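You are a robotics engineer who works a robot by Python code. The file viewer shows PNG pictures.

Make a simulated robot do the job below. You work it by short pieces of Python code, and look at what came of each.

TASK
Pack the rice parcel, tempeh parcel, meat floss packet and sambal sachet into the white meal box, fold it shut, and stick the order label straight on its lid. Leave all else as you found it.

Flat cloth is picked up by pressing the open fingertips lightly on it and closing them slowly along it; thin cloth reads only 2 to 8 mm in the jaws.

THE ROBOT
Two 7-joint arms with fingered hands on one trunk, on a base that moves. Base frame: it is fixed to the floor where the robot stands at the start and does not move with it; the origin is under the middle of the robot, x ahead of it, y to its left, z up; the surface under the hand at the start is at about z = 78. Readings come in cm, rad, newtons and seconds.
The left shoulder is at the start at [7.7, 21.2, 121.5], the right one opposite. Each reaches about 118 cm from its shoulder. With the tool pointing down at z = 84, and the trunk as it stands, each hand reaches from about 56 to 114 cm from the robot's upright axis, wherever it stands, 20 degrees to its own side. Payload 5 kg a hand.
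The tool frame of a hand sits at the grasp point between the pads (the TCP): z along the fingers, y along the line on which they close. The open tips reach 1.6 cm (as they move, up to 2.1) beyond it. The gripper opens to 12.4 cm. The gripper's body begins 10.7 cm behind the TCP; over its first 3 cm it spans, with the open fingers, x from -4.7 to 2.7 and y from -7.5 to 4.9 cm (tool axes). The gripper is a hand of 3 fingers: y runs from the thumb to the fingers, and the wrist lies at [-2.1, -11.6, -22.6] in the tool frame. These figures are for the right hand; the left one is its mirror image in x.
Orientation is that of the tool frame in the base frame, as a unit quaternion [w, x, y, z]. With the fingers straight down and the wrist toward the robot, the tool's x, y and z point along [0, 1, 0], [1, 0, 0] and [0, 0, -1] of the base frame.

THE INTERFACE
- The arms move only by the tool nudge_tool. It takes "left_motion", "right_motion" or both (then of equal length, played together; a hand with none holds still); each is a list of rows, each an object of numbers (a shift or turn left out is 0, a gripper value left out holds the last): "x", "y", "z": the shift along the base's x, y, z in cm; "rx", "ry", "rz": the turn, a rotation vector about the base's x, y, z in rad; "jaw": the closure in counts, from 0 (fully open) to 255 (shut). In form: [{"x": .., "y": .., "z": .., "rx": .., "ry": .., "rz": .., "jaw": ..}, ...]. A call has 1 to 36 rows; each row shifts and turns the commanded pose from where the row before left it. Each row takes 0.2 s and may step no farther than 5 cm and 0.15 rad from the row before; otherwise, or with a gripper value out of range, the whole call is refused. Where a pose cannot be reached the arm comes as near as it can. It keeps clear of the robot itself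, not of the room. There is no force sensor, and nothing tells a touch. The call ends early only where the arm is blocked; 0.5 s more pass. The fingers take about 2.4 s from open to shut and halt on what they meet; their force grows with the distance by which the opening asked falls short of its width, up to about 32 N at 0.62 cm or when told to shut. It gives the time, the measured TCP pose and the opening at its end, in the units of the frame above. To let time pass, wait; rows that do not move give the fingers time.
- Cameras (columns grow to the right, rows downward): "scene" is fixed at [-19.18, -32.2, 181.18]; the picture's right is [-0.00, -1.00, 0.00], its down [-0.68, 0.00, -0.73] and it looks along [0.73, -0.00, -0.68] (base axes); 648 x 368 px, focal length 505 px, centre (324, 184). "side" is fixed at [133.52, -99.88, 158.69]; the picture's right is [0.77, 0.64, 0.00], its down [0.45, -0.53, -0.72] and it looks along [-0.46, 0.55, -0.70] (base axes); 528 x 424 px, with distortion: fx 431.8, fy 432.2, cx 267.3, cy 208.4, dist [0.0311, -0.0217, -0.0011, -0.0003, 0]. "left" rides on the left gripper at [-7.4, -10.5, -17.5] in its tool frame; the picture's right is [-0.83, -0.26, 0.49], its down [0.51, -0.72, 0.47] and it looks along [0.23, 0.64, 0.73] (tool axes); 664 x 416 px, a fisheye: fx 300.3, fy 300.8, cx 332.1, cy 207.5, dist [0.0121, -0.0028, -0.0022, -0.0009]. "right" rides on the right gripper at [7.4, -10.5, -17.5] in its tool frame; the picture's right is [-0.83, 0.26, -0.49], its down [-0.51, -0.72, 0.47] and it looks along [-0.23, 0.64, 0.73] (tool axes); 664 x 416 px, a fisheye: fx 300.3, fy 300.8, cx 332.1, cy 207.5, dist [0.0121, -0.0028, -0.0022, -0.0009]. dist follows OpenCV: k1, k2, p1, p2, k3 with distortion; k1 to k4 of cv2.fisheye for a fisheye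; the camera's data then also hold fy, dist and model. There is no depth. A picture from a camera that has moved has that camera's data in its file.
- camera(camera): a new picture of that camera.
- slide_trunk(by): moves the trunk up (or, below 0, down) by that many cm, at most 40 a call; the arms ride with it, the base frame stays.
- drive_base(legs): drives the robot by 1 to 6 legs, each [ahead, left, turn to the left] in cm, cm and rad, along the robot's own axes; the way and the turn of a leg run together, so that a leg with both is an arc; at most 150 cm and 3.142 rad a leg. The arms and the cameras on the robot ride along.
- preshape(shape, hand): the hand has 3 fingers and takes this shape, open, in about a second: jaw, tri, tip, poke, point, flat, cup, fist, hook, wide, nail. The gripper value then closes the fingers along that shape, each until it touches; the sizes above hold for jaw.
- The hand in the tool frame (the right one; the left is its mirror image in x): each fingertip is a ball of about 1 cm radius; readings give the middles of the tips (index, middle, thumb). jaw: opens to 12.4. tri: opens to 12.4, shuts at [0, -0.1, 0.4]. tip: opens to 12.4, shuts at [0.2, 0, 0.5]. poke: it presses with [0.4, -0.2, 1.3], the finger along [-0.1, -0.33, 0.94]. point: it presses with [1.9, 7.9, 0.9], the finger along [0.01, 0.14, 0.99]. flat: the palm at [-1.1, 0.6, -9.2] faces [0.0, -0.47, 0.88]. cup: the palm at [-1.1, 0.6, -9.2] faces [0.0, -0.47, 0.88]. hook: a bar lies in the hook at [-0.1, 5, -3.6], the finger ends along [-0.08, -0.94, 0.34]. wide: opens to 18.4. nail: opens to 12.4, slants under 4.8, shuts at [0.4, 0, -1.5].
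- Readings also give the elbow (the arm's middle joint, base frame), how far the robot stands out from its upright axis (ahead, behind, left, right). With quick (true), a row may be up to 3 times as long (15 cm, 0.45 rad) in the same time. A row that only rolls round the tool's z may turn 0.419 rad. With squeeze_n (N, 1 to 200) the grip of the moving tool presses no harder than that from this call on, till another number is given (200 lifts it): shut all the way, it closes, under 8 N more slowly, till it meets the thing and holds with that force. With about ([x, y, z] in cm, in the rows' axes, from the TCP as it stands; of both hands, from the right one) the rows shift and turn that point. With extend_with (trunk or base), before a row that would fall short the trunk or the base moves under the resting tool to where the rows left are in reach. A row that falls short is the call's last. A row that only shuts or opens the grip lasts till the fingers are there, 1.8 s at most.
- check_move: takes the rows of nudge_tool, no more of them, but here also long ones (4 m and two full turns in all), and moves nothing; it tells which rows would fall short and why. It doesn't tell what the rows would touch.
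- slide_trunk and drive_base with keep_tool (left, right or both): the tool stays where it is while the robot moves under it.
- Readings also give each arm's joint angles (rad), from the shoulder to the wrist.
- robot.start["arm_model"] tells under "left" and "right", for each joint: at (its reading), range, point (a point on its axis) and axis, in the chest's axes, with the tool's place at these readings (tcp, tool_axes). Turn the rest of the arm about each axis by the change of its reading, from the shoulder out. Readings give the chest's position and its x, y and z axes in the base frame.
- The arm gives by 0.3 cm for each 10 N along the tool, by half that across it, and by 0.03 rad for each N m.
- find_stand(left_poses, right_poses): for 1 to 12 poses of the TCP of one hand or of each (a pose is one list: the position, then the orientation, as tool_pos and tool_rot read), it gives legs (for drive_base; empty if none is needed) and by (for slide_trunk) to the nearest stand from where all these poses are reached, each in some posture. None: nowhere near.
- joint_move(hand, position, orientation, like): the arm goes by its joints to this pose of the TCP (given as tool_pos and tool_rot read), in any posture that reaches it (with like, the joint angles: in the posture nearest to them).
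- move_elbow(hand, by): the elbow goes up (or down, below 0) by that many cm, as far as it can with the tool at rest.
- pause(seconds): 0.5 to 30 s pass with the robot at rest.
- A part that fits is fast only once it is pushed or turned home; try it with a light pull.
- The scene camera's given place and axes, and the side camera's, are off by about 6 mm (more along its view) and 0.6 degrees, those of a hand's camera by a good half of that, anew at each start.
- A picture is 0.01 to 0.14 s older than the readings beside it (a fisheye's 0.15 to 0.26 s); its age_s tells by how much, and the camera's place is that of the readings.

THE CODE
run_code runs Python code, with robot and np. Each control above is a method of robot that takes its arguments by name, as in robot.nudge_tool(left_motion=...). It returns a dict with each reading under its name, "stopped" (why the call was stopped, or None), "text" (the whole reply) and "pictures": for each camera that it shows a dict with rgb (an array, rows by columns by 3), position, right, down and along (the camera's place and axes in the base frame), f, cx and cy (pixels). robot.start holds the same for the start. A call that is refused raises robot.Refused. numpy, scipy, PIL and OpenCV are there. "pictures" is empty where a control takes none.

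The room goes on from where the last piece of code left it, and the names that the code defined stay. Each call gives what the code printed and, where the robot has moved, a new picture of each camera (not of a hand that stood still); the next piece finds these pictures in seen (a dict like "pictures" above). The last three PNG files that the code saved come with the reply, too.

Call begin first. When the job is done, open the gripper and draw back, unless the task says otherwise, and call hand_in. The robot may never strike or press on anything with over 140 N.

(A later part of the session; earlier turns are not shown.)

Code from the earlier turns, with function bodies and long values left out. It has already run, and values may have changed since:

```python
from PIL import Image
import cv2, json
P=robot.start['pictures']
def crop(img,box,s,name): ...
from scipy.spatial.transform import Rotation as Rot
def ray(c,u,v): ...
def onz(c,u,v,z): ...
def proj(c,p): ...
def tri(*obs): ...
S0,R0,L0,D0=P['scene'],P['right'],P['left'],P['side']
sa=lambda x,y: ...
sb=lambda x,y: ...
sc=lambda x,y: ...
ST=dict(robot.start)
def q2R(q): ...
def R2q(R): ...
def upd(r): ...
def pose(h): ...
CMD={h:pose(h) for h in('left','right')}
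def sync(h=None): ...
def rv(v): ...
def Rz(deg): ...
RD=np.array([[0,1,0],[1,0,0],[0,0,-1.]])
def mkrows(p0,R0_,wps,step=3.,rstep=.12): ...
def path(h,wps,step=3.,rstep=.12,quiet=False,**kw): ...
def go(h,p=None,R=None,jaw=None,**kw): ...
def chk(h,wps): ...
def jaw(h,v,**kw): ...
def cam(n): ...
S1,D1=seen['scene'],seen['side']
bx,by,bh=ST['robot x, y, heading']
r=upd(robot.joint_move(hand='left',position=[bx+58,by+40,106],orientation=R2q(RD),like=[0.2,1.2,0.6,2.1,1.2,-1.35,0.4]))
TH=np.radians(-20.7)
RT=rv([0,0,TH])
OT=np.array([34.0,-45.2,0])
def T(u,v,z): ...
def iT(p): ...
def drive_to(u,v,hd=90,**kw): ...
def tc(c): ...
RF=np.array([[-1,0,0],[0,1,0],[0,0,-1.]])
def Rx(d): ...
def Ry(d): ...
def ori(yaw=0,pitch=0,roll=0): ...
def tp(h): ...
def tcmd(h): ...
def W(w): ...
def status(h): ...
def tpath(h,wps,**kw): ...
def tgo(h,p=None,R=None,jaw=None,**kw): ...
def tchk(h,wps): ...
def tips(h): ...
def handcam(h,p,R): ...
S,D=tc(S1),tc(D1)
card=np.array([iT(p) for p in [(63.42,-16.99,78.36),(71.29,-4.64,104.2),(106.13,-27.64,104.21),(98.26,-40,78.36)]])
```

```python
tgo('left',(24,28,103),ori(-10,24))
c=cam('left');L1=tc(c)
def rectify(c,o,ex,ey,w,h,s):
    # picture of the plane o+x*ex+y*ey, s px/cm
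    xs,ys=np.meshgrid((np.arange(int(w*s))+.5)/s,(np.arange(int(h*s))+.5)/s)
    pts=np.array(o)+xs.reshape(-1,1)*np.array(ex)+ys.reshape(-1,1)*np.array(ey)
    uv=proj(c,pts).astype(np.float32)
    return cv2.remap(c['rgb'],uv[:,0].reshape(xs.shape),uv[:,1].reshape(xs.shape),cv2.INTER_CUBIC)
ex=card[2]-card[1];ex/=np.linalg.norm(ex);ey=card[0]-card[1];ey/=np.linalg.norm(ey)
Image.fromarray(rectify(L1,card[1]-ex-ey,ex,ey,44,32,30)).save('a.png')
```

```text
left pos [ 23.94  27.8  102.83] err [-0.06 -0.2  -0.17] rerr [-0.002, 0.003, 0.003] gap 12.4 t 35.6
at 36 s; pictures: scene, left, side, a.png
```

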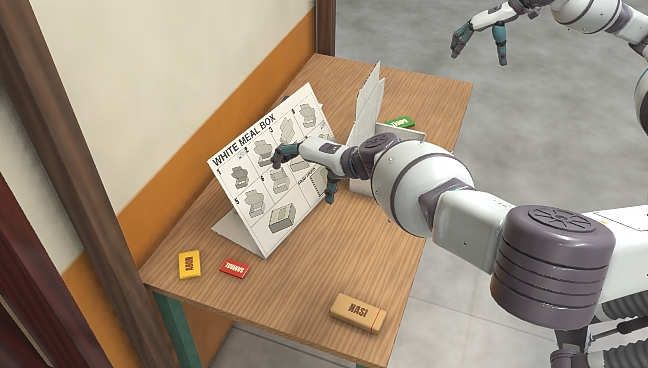

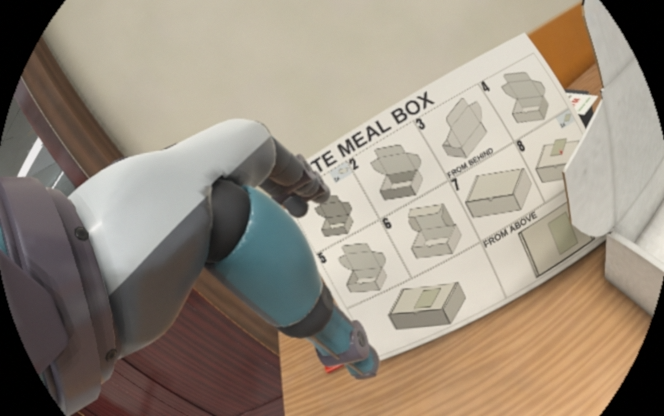

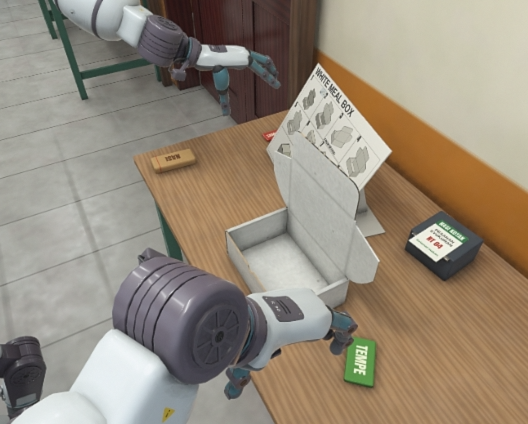

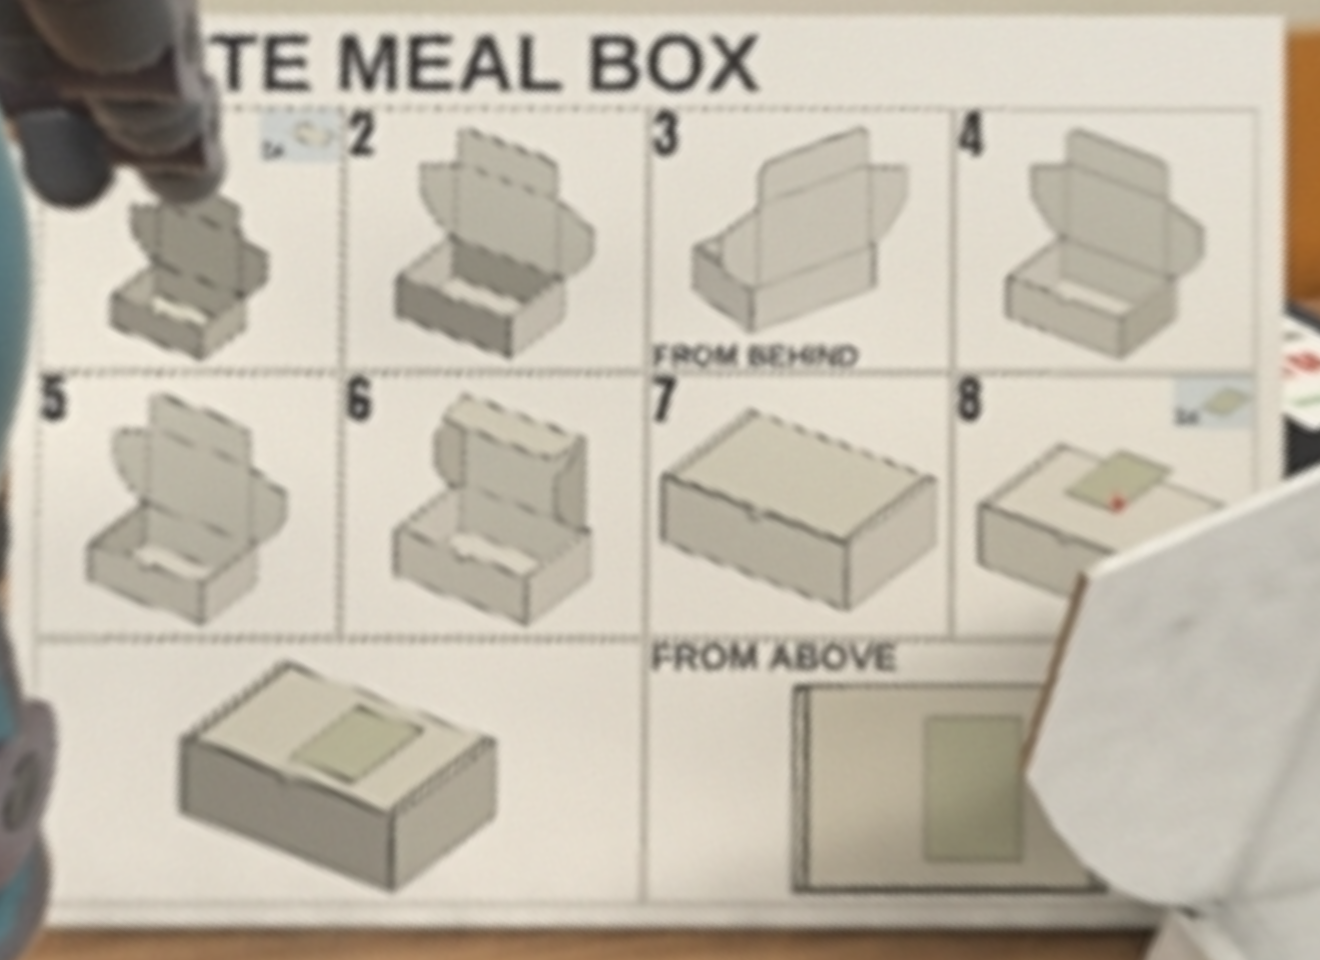

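```python
from PIL import ImageDraw
def top(c,u0,u1,v0,v1,z,s=30,grid=1):
    im=Image.fromarray(rectify(c,(u0,v1,z),(1,0,0),(0,-1,0),u1-u0,v1-v0,s))
    d=ImageDraw.Draw(im,'RGBA')
    if grid:
        for u in range(int(np.ceil(u0)),int(u1)+1):
            if u%grid==0:
                d.line([((u-u0)*s,0),((u-u0)*s,im.height)],fill=(0,0,255,110 if u%5==0 else 35))
                if u%5==0 or s>=45: d.text(((u-u0)*s+2,2),str(u),fill=(0,0,160,255))
        for v in range(int(np.ceil(v0)),int(v1)+1):
            if v%grid==0:
                d.line([(0,(v1-v)*s),(im.width,(v1-v)*s)],fill=(0,0,255,110 if v%5==0 else 35))
                if v%5==0 or s>=45: d.text((2,(v1-v)*s+2),str(v),fill=(0,0,160,255))
    return im
def hcat(ims,name):
    w=sum(i.width for i in ims)+5*(len(ims)-1);h=max(i.height for i in ims);o=Image.new('RGB',(w,h));x=0
    for i in ims: o.paste(i,(x,0));x+=i.width+5
    o.save(name)
VIEWS=[L1]
def look(n):
    c=tc(cam(n));c['name']=n;VIEWS.append(c);return c
tgo('left',(2,34,97),ori(0,0));L2=look('left')
tgo('left',(0,8,97),ori(0,0));L3=look('left')
hcat([top(c,2,18,-1,20,81,28) for c in (S,D,L3)],'a.png')
hcat([top(c,2,18,36,60,79,28) for c in (S,L2,tc(L0))],'b.png')
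Image.fromarray(L2['rgb']).save('c.png')
```

```text
left pos [ 1.97 33.83 97.03] err [-0.03 -0.17  0.03] rerr [-0.005, -0.007, 0.001] gap 12.4 t 37.7
left pos [-0.16  8.03 96.83] err [-0.16  0.03 -0.17] rerr [-0.004, -0.003, -0.001] gap 12.4 t 40.0
at 40 s; pictures: scene, left, side, a.png, b.png, c.png
```

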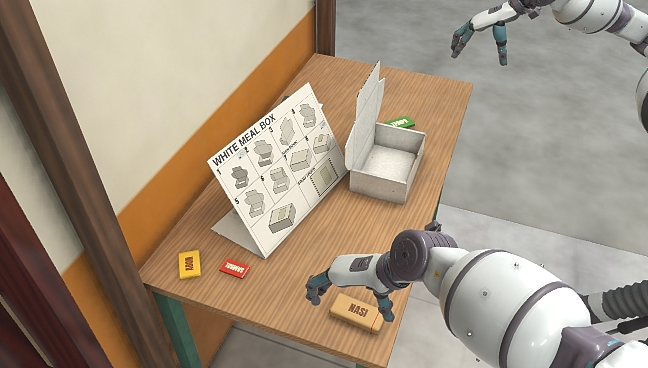

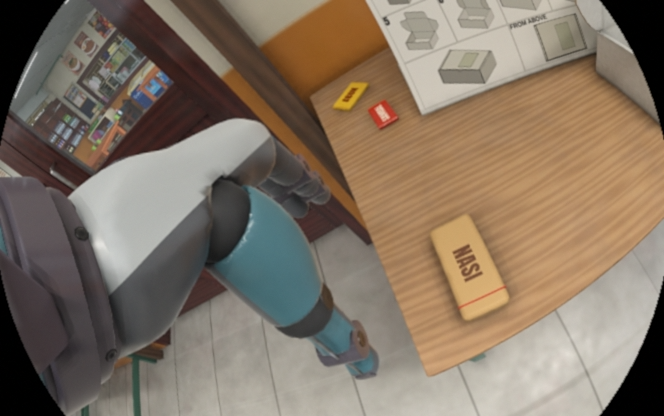

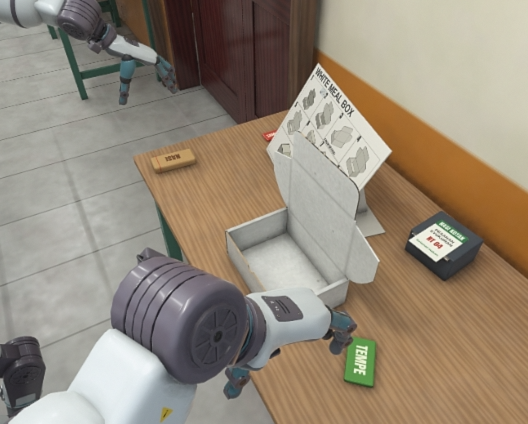

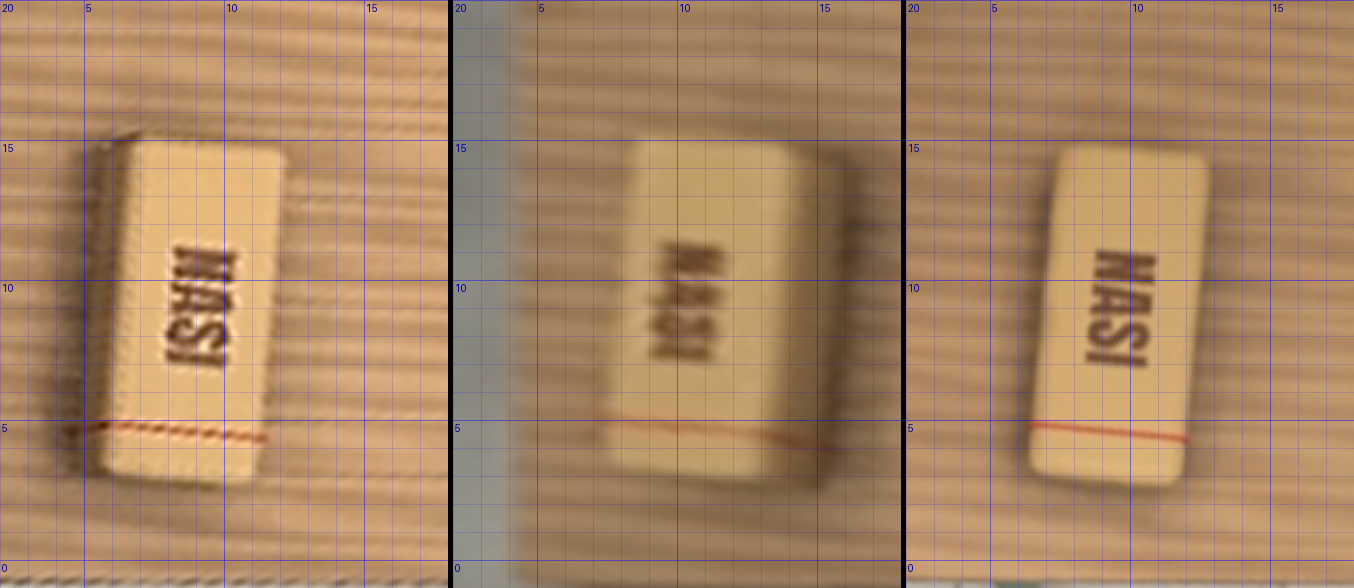

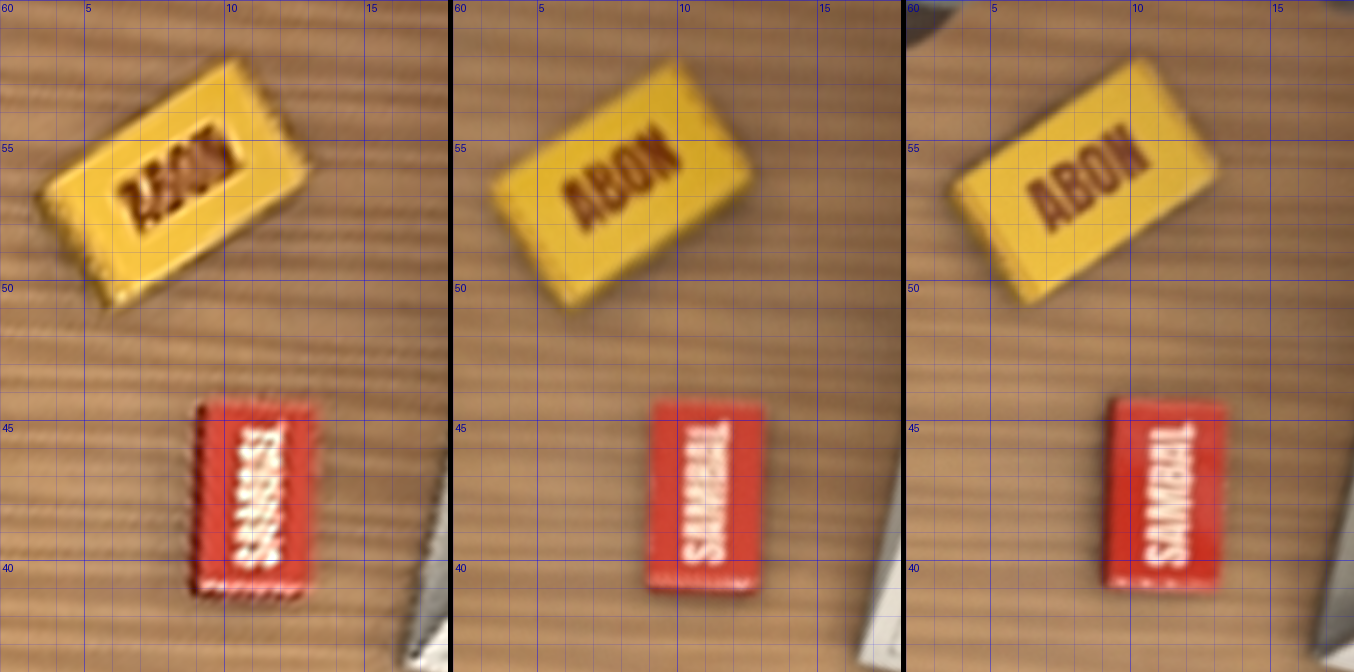

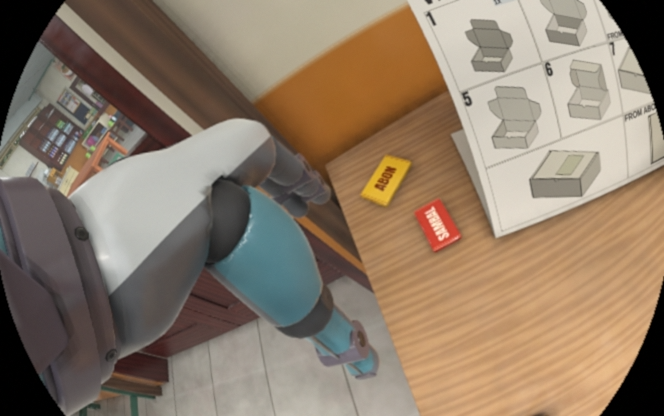

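```python
AM=robot.start['arm_model']
def fk(h,q):
    m=AM[h];R=np.eye(3);t=np.zeros(3);pts=[];axs=[]
    for i in range(7):
        a=np.array(m['axis'][i]);a=a/np.linalg.norm(a);p=np.array(m['point'][i])
        pts.append(R@p+t);axs.append(R@a)
        Ri=rv(a*(q[i]-m['at'][i]));t=R@(p-Ri@p)+t;R=R@Ri
    return R@np.array(m['tcp'])+t,R@np.array(m['tool_axes']).T,np.array(pts),np.array(axs)
def chest(): return iT(ST['chest position']),RT.T@np.array(ST['chest axes']).T
cp,cR=chest()
for h in('left','right'):
    p,R,pts,_=fk(h,ST[h+'_joint angles']);print(cp+cR@p,tp(h)[0],cp+cR@pts[3],iT(ST[h+'_elbow']),np.abs(cR@R-tp(h)[1]).max())
from scipy.optimize import least_squares
def chest_at(u,v,hd=90,dz=0):
    Rb=Rz(hd);return np.array([u,v,122.2+dz])+Rb@[6,0,0],Rb@rv([0,0.508,0])
def ik(h,p,R,ch=None,q0=None,mar=0.1):
    cp,cR=ch if ch is not None else chest()
    pt=cR.T@(np.array(p)-cp);Rt=cR.T@R;rg=np.array(AM[h]['range']);mid=rg.mean(1);hw=(rg[:,1]-rg[:,0])/2
    q0=np.clip(np.array(q0 if q0 is not None else ST[h+'_joint angles']),rg[:,0]+mar+1e-3,rg[:,1]-mar-1e-3)
    def f(q):
        a,b,_,_=fk(h,q);return np.r_[(a-pt),20*Rot.from_matrix(b@Rt.T).as_rotvec(),0.05*(q-q0),0.1*((q-mid)/hw)**3]
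    s=least_squares(f,q0,bounds=(rg[:,0]+mar,rg[:,1]-mar),max_nfev=60)
    pts=fk(h,s.x)[2]
    return s.x,float(np.linalg.norm(s.fun[:6])),cp+cR@pts[3]
for h,p,R in [('left',(9.6,8.8,80),ori(-96)),('right',(9.6,8.8,80),ori(84)),('left',(58,17,80),ori(-90)),('right',(58,17,80),ori(90))]:
    for u in (-10,10,30,50,70):
        q,e,el=ik(h,p,R,chest_at(u,-42));print(h,p,u,q,round(e,2),el)
tgo('right',(86,14,99),ori(0,0));R1=look('right')
hcat([top(c,78,96,10,30,80,30) for c in (D,R1)],'a.png')
```

```text
[-0.27  8.07 96.81] [-0.16  8.03 96.83] [-24.73 -39.55 132.14] [-24.87 -39.82 131.94] 0.002619390343272909
[ 90.37  -1.51 105.88] [ 90.52  -1.52 105.87] [110.25 -50.05 111.6 ] [110.14 -49.99 111.72] 0.001243304915552706
left (9.6, 8.8, 80) -10 [-1.05  2.47  1.1   2.19  1.22 -0.26 -0.01] 12.61 [-58.6    5.08 120.04]
left (9.6, 8.8, 80) 10 [-0.91  2.46  0.93  2.13  1.68 -0.44 -0.45] 0.0 [-39.11   4.56 125.03]
left (9.6, 8.8, 80) 30 [-0.77  2.06  0.75  2.13  2.07 -0.6  -1.13] 0.0 [-32.21  -9.86 125.95]
left (9.6, 8.8, 80) 50 [-0.52  1.77  0.53  1.92  2.25 -0.92 -1.59] 0.0 [-17.68 -22.93 124.41]
left (9.6, 8.8, 80) 70 [-0.41  1.67  0.44  1.54  2.34 -1.25 -1.94] 0.0 [  1.38 -27.33 122.46]
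right (9.6, 8.8, 80) -10 [ 0.73  0.9  -0.38  2.18  1.4  -1.37 -0.72] 0.0 [ 47.81 -24.19  91.94]
right (9.6, 8.8, 80) 10 [ 1.04  0.63 -0.82  2.19  1.11 -1.36 -0.35] 0.0 [ 57.14 -11.77  87.74]
right (9.6, 8.8, 80) 30 [ 1.15  0.23 -1.01  1.99  0.87 -1.42 -0.18] 0.0 [59.15 -4.56 84.4 ]
right (9.6, 8.8, 80) 50 [ 1.29 -0.12 -1.19  1.61  0.78 -1.3  -0.07] 0.0 [62.36  0.06 88.88]
right (9.6, 8.8, 80) 70 [-1.05  2.47  1.19  2.26  0.08 -0.17  1.34] 48.27 [118.5    5.16 120.31]
left (58, 17, 80) -10 [-1.05  2.47  1.22  2.2   0.   -0.12  1.34] 55.92 [-58.47   5.19 120.44]
left (58, 17, 80) 10 [-1.05  2.47  1.18  2.16  0.46 -0.13  0.85] 37.67 [-38.51   5.15 120.3 ]
left (58, 17, 80) 30 [-1.05  2.47  1.14  2.11  1.04 -0.18  0.24] 20.28 [-18.56   5.12 120.16]
left (58, 17, 80) 50 [-1.05  2.47  1.13  2.01  1.56 -0.42 -0.31] 4.62 [  1.43   5.11 120.13]
left (58, 17, 80) 70 [-0.9   2.27  0.93  1.98  2.02 -0.54 -0.88] 0.0 [ 13.96  -1.48 124.54]
right (58, 17, 80) -10 [ 0.93  1.12 -0.23  1.14  1.73 -1.77 -1.79] 0.0 [ 53.89 -22.29 102.98]
right (58, 17, 80) 10 [ 0.76  1.06 -0.18  1.63  1.72 -1.58 -1.39] 0.0 [ 72.66 -24.92  99.02]
right (58, 17, 80) 30 [ 0.87  0.9  -0.37  1.9   1.55 -1.49 -1.02] 0.0 [ 87.74 -20.25  93.51]
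right (58, 17, 80) 50 [ 1.04  0.64 -0.64  1.98  1.31 -1.46 -0.7 ] 0.0 [ 98.09 -11.73  88.52]
right (58, 17, 80) 70 [ 1.18  0.33 -0.87  1.87  1.09 -1.43 -0.48] 0.0 [104.05  -3.66  86.59]
right pos [86.04 13.94 99.01] err [ 0.04 -0.06  0.01] rerr [-0.004, -0.001, 0.003] gap 12.42 t 41.9
at 42 s; pictures: scene, right, side, a.png
```

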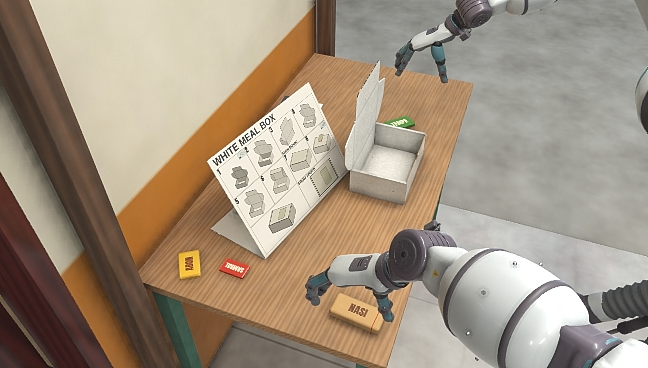

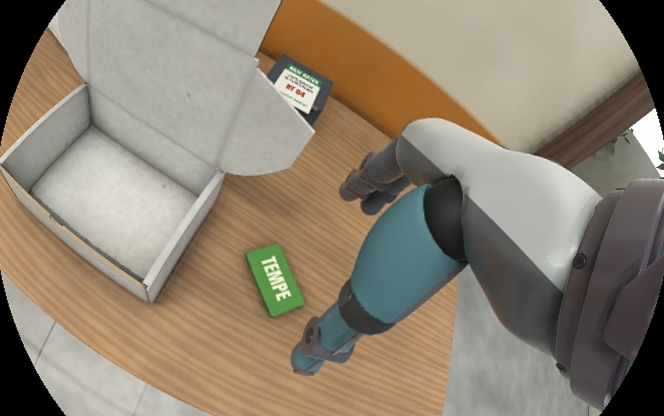

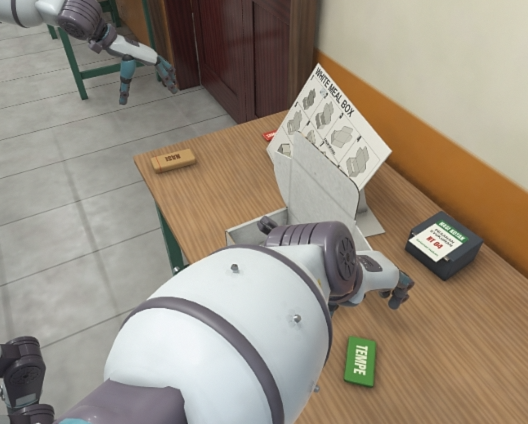

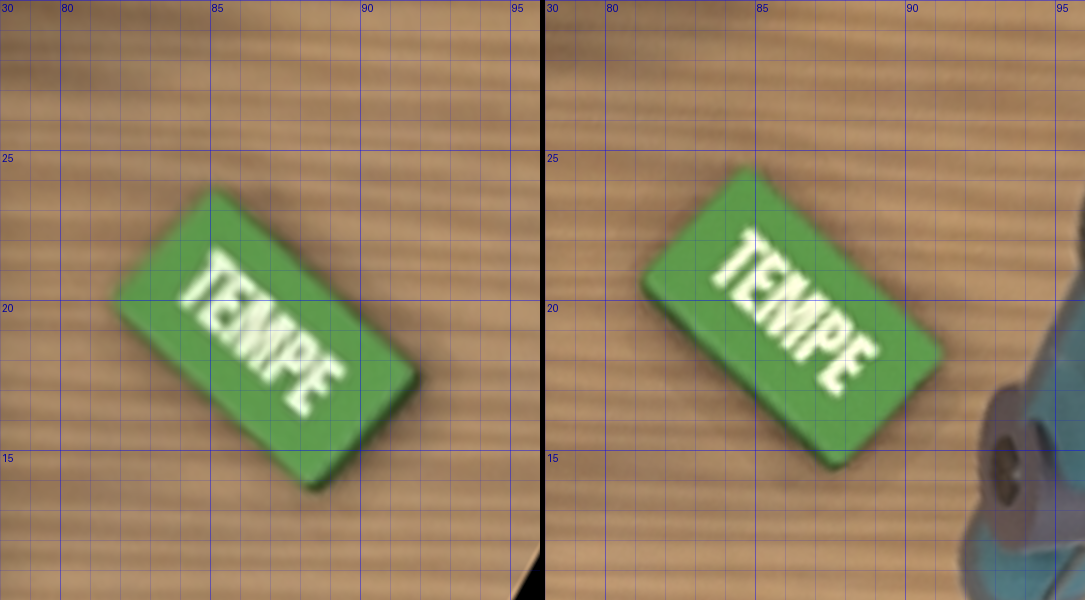

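```python
def planeview(c,o,ex,ey,x0,x1,y0,y1,s=30):
    # x to the right, y up
    o=np.array(o,float);ex=np.array(ex,float);ey=np.array(ey,float)
    im=Image.fromarray(rectify(c,o+x0*ex+y1*ey,ex,-ey,x1-x0,y1-y0,s));d=ImageDraw.Draw(im,'RGBA')
    for u in range(int(np.ceil(x0)),int(x1)+1):
        d.line([((u-x0)*s,0),((u-x0)*s,im.height)],fill=(0,0,255,110 if u%5==0 else 35))
        if u%5==0 or s>=45: d.text(((u-x0)*s+2,2),str(u),fill=(0,0,160,255))
    for v in range(int(np.ceil(y0)),int(y1)+1):
        d.line([(0,(y1-v)*s),(im.width,(y1-v)*s)],fill=(0,0,255,110 if v%5==0 else 35))
        if v%5==0 or s>=45: d.text((2,(y1-v)*s+2),str(v),fill=(0,0,160,255))
    return im
tgo('left',(5,12,108),ori(0,0,30))
ims=[]
for j in (60,125,255):
    jaw('left',j);c=tc(cam('scene'));p,R=tp('left')
    ims.append(planeview(c,p,-R[:,1],-R[:,2],-11,16,-4,28,18))
hcat(ims,'a.png')
```

```text
left pos [  4.86  11.79 108.1 ] err [-0.14 -0.21  0.1 ] rerr [0.001, -0.001, 0.007] gap 12.4 t 43.4
left gap 9.24 [[-0.78, 5.55, 0.49], [1.46, 5.68, 0.51], [-0.07, -5.24, 0.4]]
left gap 6.25 [[-0.82, 4.13, 0.47], [1.52, 4.1, 0.47], [-0.03, -4.22, 0.41]]
left gap 0.0 [[-0.81, 0.7, 0.51], [1.48, 0.26, 0.38], [-0.01, -0.61, 0.16]]
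at 49 s; pictures: scene, left, side, a.png
```

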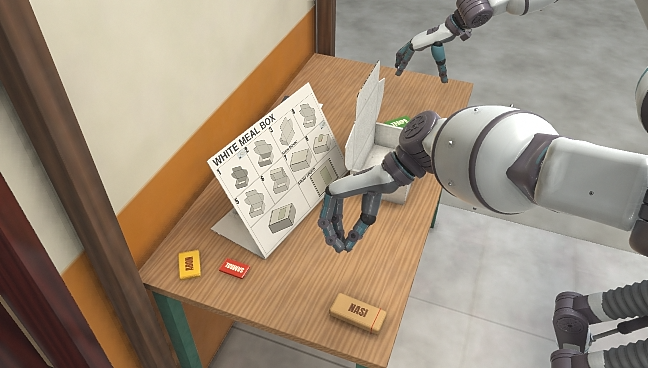

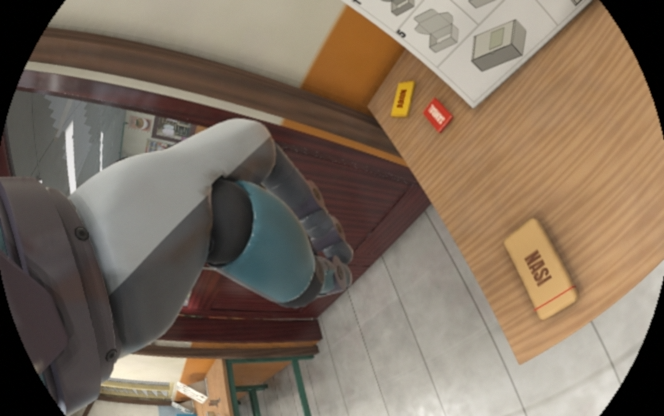

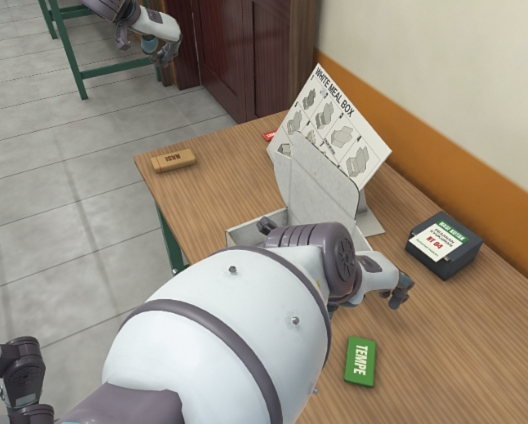

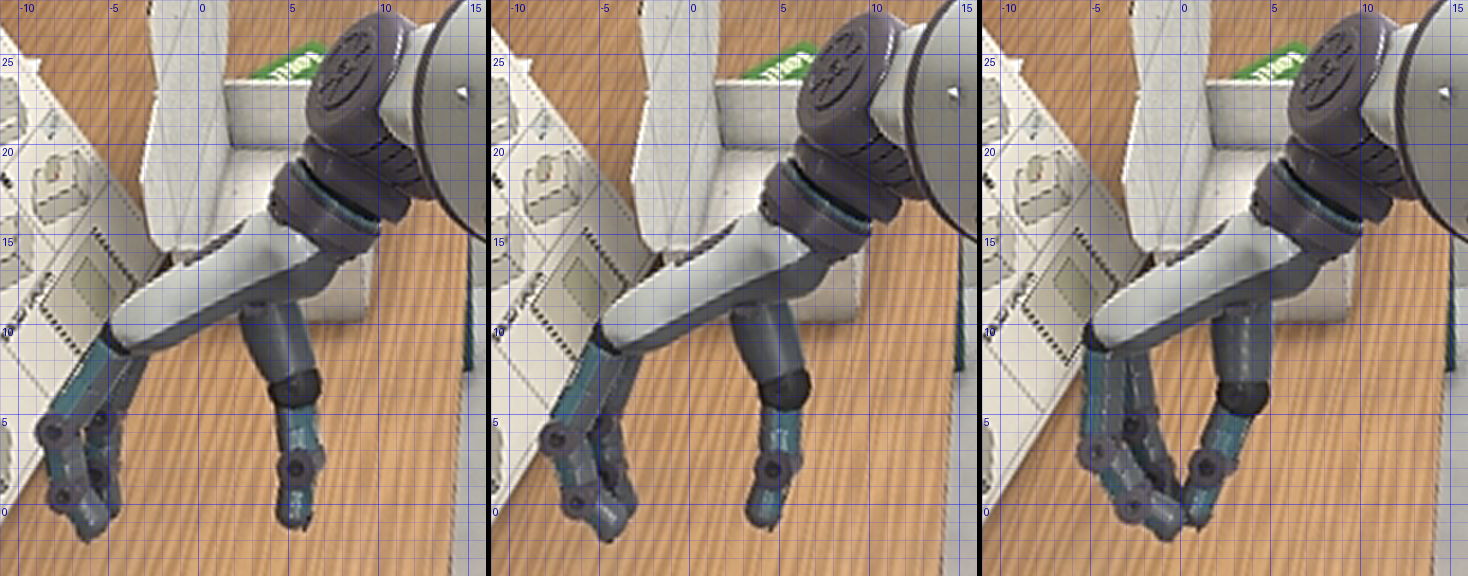

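```python
jaw('left',60)
tgo('left',(36,6,100),ori(-20,0));L4=look('left')
hcat([top(c,44,80,4,30,86.5,19) for c in (L4,R1)],'a.png')
hcat([planeview(c,(0,24.6,0),(1,0,0),(0,0,1),40,84,76,113,16) for c in (L4,D)],'b.png')
```

```text
left gap 9.4 [[-0.8, 5.73, 0.55], [1.48, 5.73, 0.53], [-0.06, -5.76, 0.39]]
left pos [35.86  5.66 99.9 ] err [-0.14 -0.34 -0.1 ] rerr [-0.0, 0.004, -0.0] gap 9.41 t 53.0
at 53 s; pictures: scene, left, side, a.png, b.png
```

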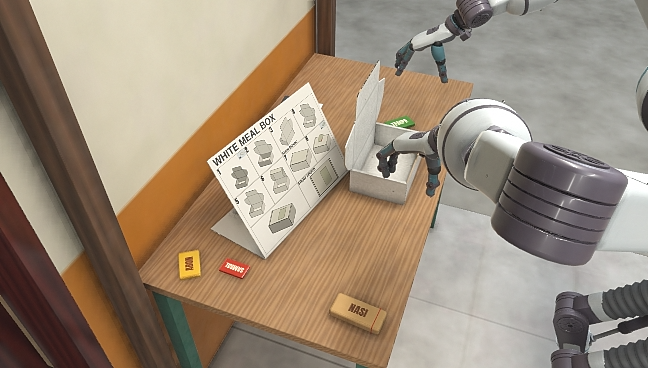

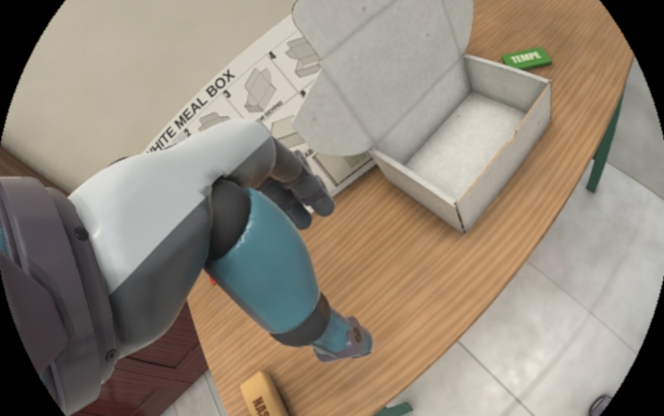

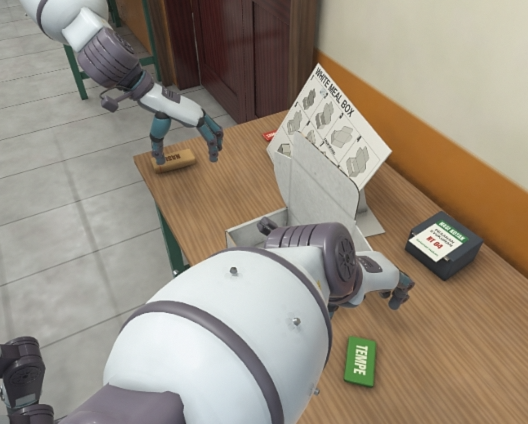

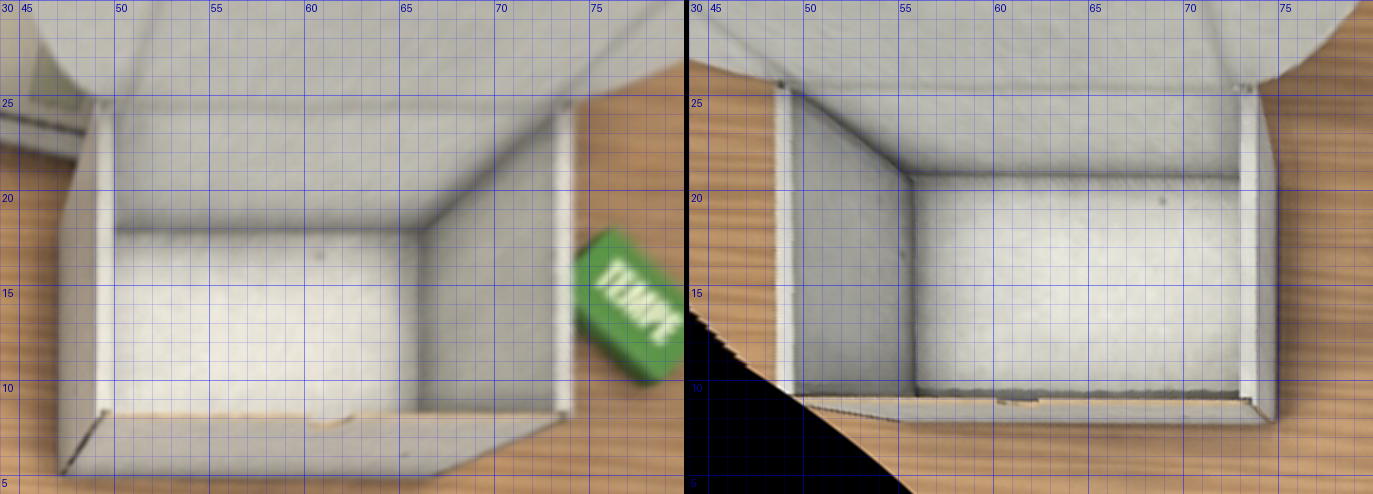

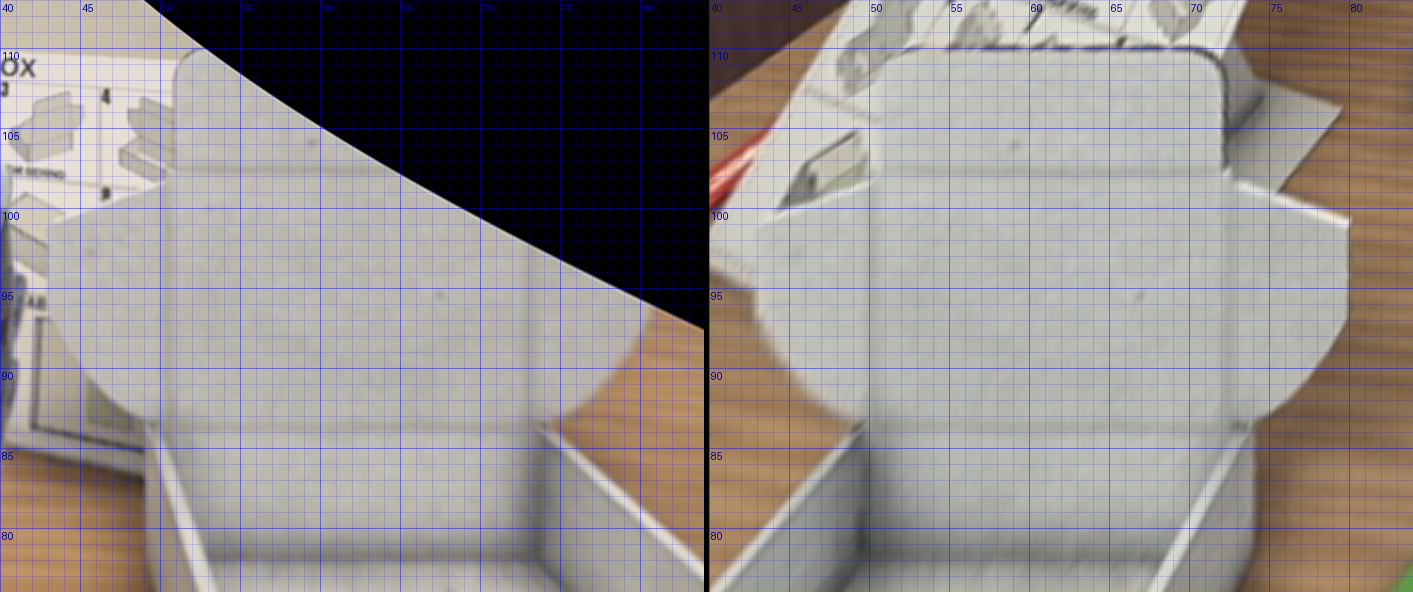

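```python
tgo('right',(90,2,104),ori(0,0))
Rg=Rz(-6)@Rx(10)@ori(-90)
pg=np.array([9.6,8.7,80.2])
print(ik('left',pg,Rg))
tchk('left',[((9.6,8.7,95),Rg),(pg,Rg)])
```

```text
right pos [ 90.     2.   104.15] err [0.   0.   0.15] rerr [0.004, 0.003, 0.001] gap 12.42 t 54.5
(array([-0.55,  2.28,  0.34,  1.73, -0.18,  0.59,  1.04]), 0.00047217322755870093, array([-14.42, -20.23, 134.54]))
left every row is in reach
at 54 s; pictures: scene, right, side
```

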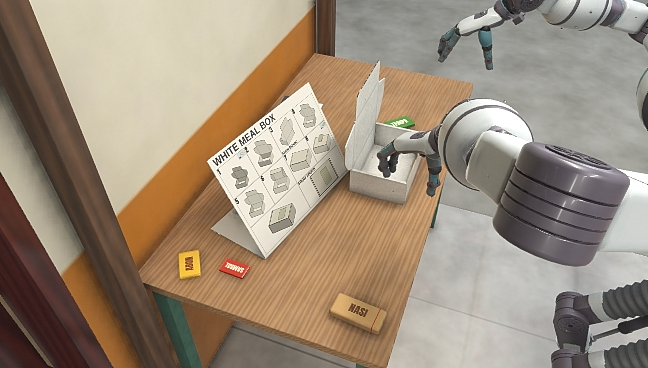

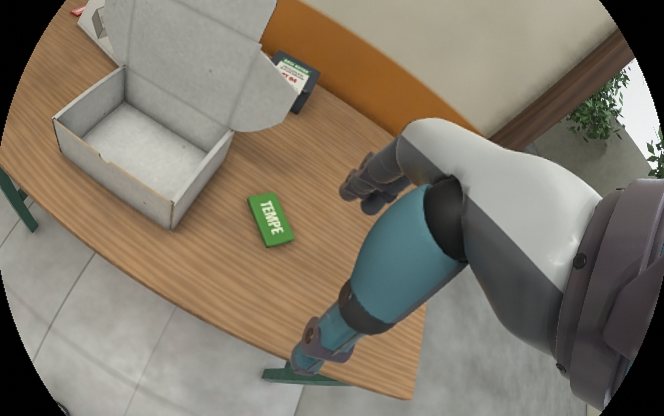

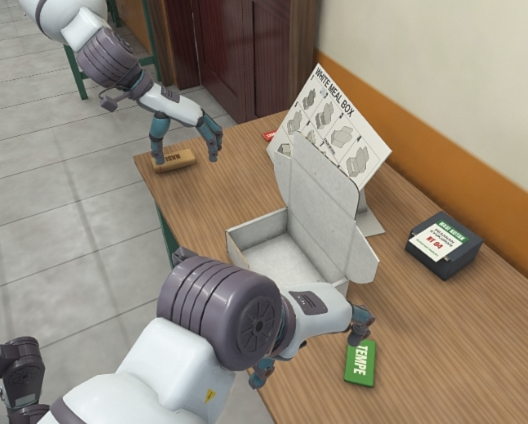

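```python
R2=look('right')
tpath('left',[((9.6,8.7,95),Rg),((9.6,8.7,86),Rg)])
print(ST['left_joint angles'],iT(ST['left_elbow']))
L5=look('left')
hcat([top(L5,2,18,-1,20,81,28)],'a.png');print(tips('left'))
```

```text
left pos [ 9.54  8.44 85.88] err [-0.06 -0.26 -0.12] rerr [0.002, -0.003, 0.0] gap 9.41 t 58.0
[-0.757, 1.983, 0.899, 1.787, 2.309, -0.824, -1.546] [-21.38 -27.92 125.88]
[[15.17  7.15 85.22]
 [15.4   9.38 85.64]
 [ 3.82  9.05 85.47]]
at 58 s; pictures: scene, left, side, a.png
```

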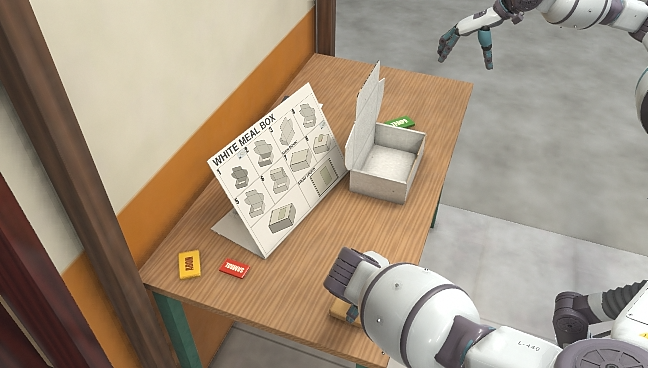

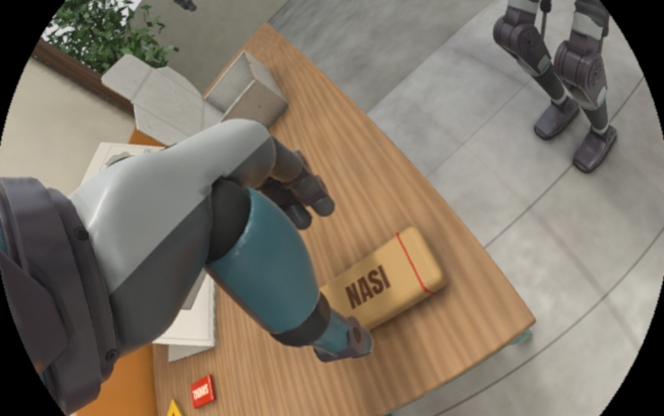

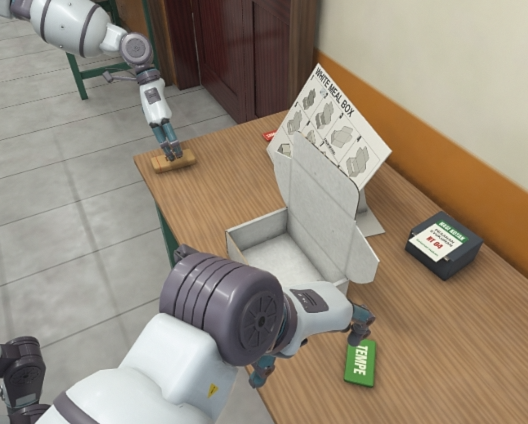

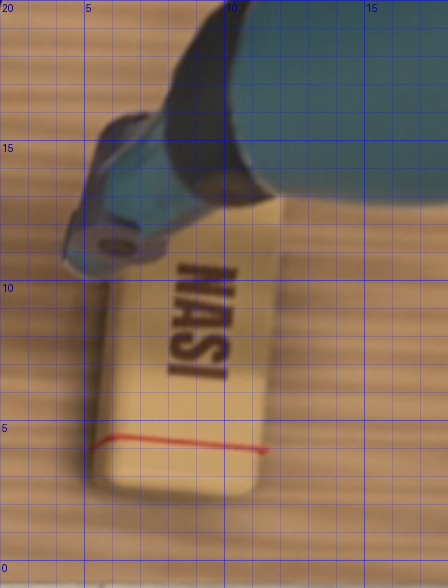

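```python
tgo('left',(9.5,8.9,80.3),Rg,step=1.5)
jaw('left',255,squeeze_n=9)
upd(robot.pause(seconds=0.5));print(ST['left_finger_gap'],tips('left'))
tgo('left',(9.5,8.9,85),Rg,step=1)
print(tips('left'))
```

```text
left pos [ 9.37  8.66 80.01] err [-0.13 -0.24 -0.29] rerr [0.002, -0.003, 0.0] gap 9.41 t 59.2
left gap 4.64 [[-0.87, 1.32, 0.54], [1.51, 2.58, 0.45], [-0.04, -5.2, 0.26]]
3.66 [[ 9.95  7.79 79.33]
 [11.98 10.1  79.77]
 [ 4.61  9.1  79.69]]
left pos [ 9.51  8.69 84.9 ] err [ 0.01 -0.21 -0.1 ] rerr [0.003, -0.002, 0.0] gap 0.41 t 64.1
[[ 9.99  7.97 84.28]
 [10.61 10.23 84.65]
 [ 7.73  8.92 84.54]]
at 64 s; pictures: scene, left, side
```

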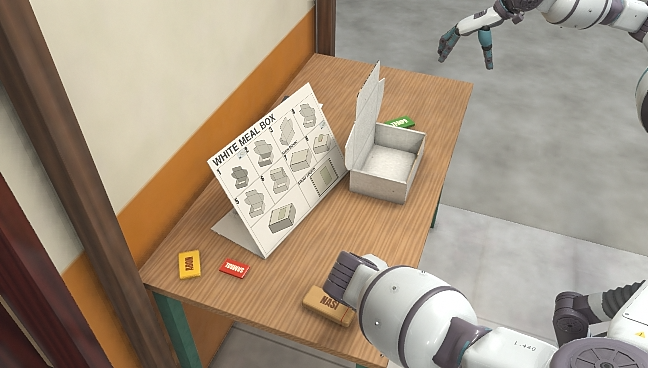

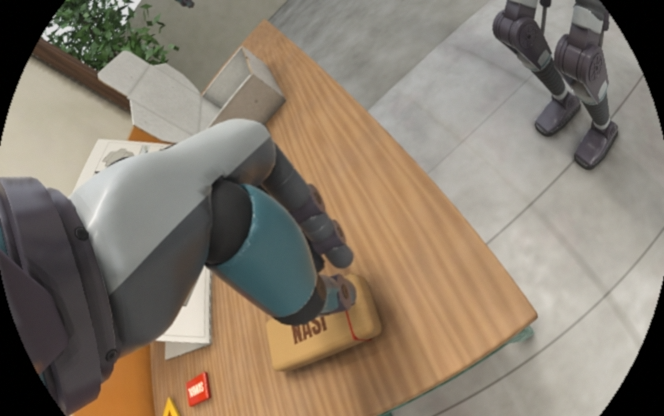

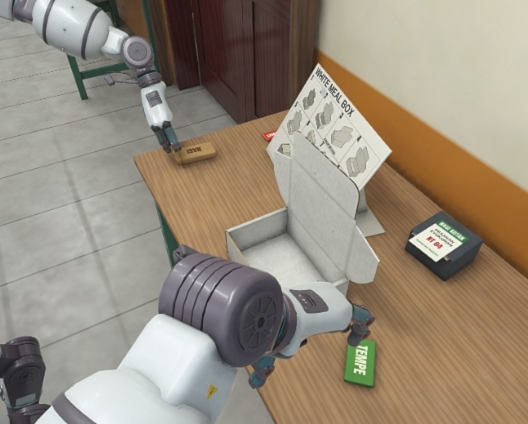

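```python
tgo('left',(9.5,8.9,90),Rg,step=2)
jaw('left',60)
L6=look('left')
tgo('left',(0,12,95),ori(-40));L7=look('left')
hcat([top(c,-2,18,4,26,81,22) for c in (L6,L7,tc(cam('side')))],'a.png')
```

```text
left pos [ 9.19  8.74 90.  ] err [-0.31 -0.16  0.  ] rerr [0.003, -0.002, 0.0] gap 0.01 t 65.2
left gap 9.57 [[-0.84, 5.53, 0.49], [1.48, 5.68, 0.43], [0.02, -5.8, 0.39]]
left pos [-0.22 11.84 94.97] err [-0.22 -0.16 -0.03] rerr [0.0, -0.01, 0.003] gap 9.57 t 68.6
at 69 s; pictures: scene, left, side, a.png
```

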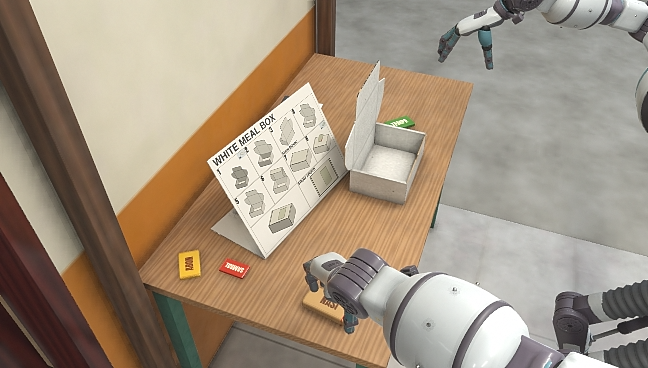

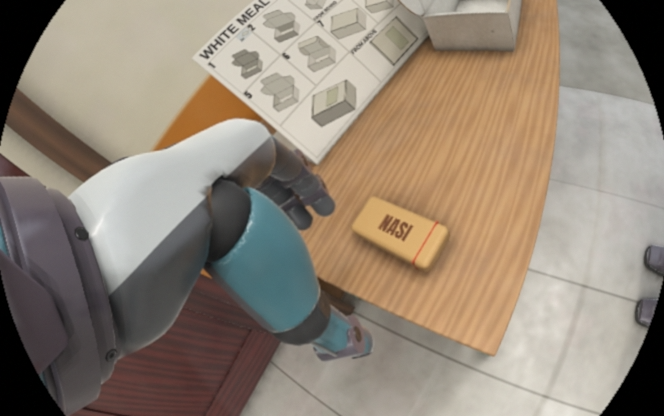

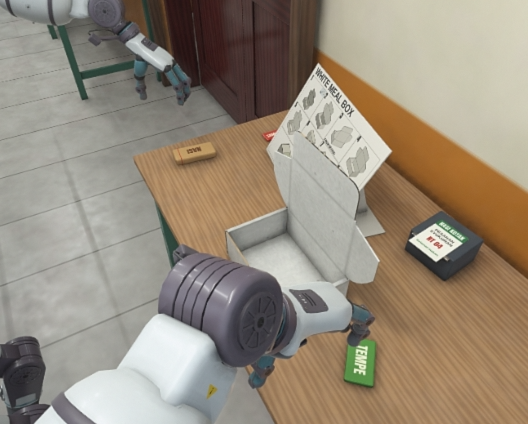

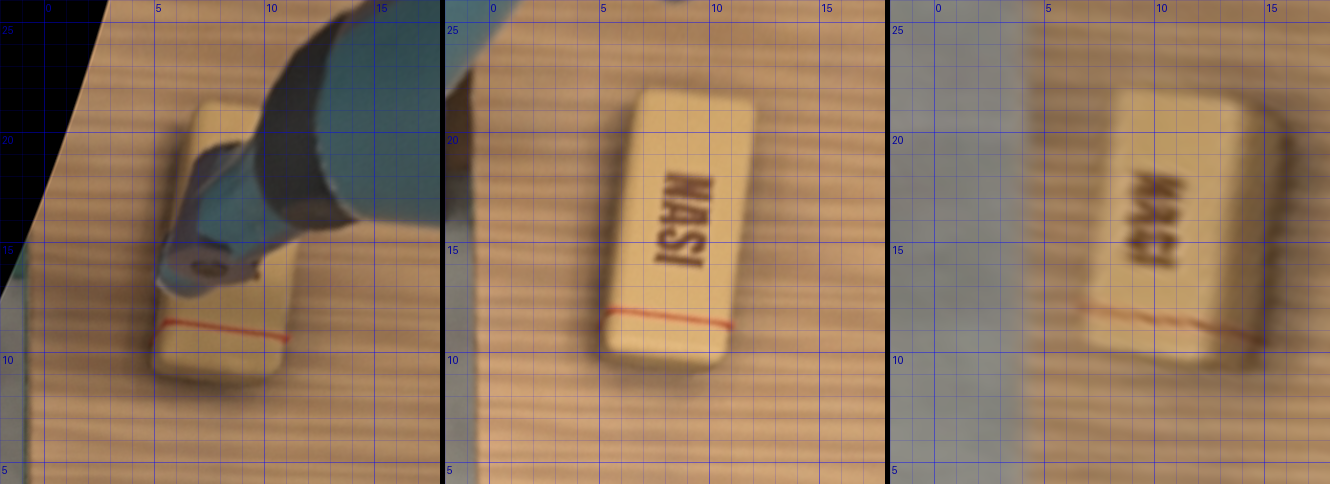

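```python
Rp=ori(-60)
tgo('left',(22,12,90),Rp)
jaw('left',245,squeeze_n=200)
tgo('left',(22,12,81.5),Rp,step=2)
for z in np.arange(81.0,78.9,-0.25):
    tgo('left',(22,12,z),Rp,quiet=True);p,R=tp('left')
    print(round(z,2),p,round(p[2]-z,2),ST['left_fingertips'],tips('left')[:,2])
    if p[2]-z>0.25: break
tgo('left',(22,12,88),Rp)
```

```text
left pos [21.86 11.93 89.67] err [-0.14 -0.07 -0.33] rerr [-0.002, 0.005, 0.002] gap 9.57 t 70.7
left gap 0.67 [[-0.78, 0.96, 0.39], [1.53, 1.04, 0.35], [0.03, -1.11, 0.23]]
left pos [21.78 11.97 81.41] err [-0.22 -0.03 -0.09] rerr [-0.001, 0.003, 0.005] gap 0.66 t 74.6
81.0 [21.71 11.75 80.88] -0.12 [[-0.8, 1.22, 0.53], [1.5, 1.25, 0.45], [0.02, -1.32, 0.31]] [80.35 80.43 80.57]
80.75 [21.72 11.82 80.67] -0.08 [[-0.8, 1.22, 0.53], [1.5, 1.25, 0.45], [0.02, -1.32, 0.31]] [80.14 80.22 80.36]
80.5 [21.88 12.09 80.52] 0.02 [[-0.8, 1.22, 0.53], [1.5, 1.25, 0.45], [0.02, -1.32, 0.31]] [79.99 80.07 80.21]
80.25 [21.8  11.93 80.28] 0.03 [[-0.8, 1.22, 0.53], [1.5, 1.25, 0.45], [0.02, -1.32, 0.31]] [79.75 79.83 79.97]
80.0 [21.76 11.89 79.88] -0.12 [[-0.8, 1.22, 0.53], [1.5, 1.25, 0.45], [0.02, -1.32, 0.31]] [79.35 79.43 79.57]
79.75 [21.8  11.98 79.69] -0.06 [[-0.8, 1.22, 0.53], [1.5, 1.25, 0.45], [0.02, -1.32, 0.31]] [79.16 79.24 79.38]
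79.5 [21.84 11.99 79.65] 0.15 [[-0.8, 1.22, 0.53], [1.5, 1.25, 0.45], [0.02, -1.32, 0.31]] [79.12 79.2  79.34]
79.25 [21.86 12.05 79.66] 0.41 [[-0.8, 1.22, 0.53], [1.5, 1.25, 0.45], [0.08, -1.3, 0.33]] [79.12 79.21 79.34]
left pos [21.62 11.9  87.93] err [-0.38 -0.1  -0.07] rerr [0.001, 0.002, 0.005] gap 0.54 t 80.1
at 80 s; pictures: scene, left, side
```

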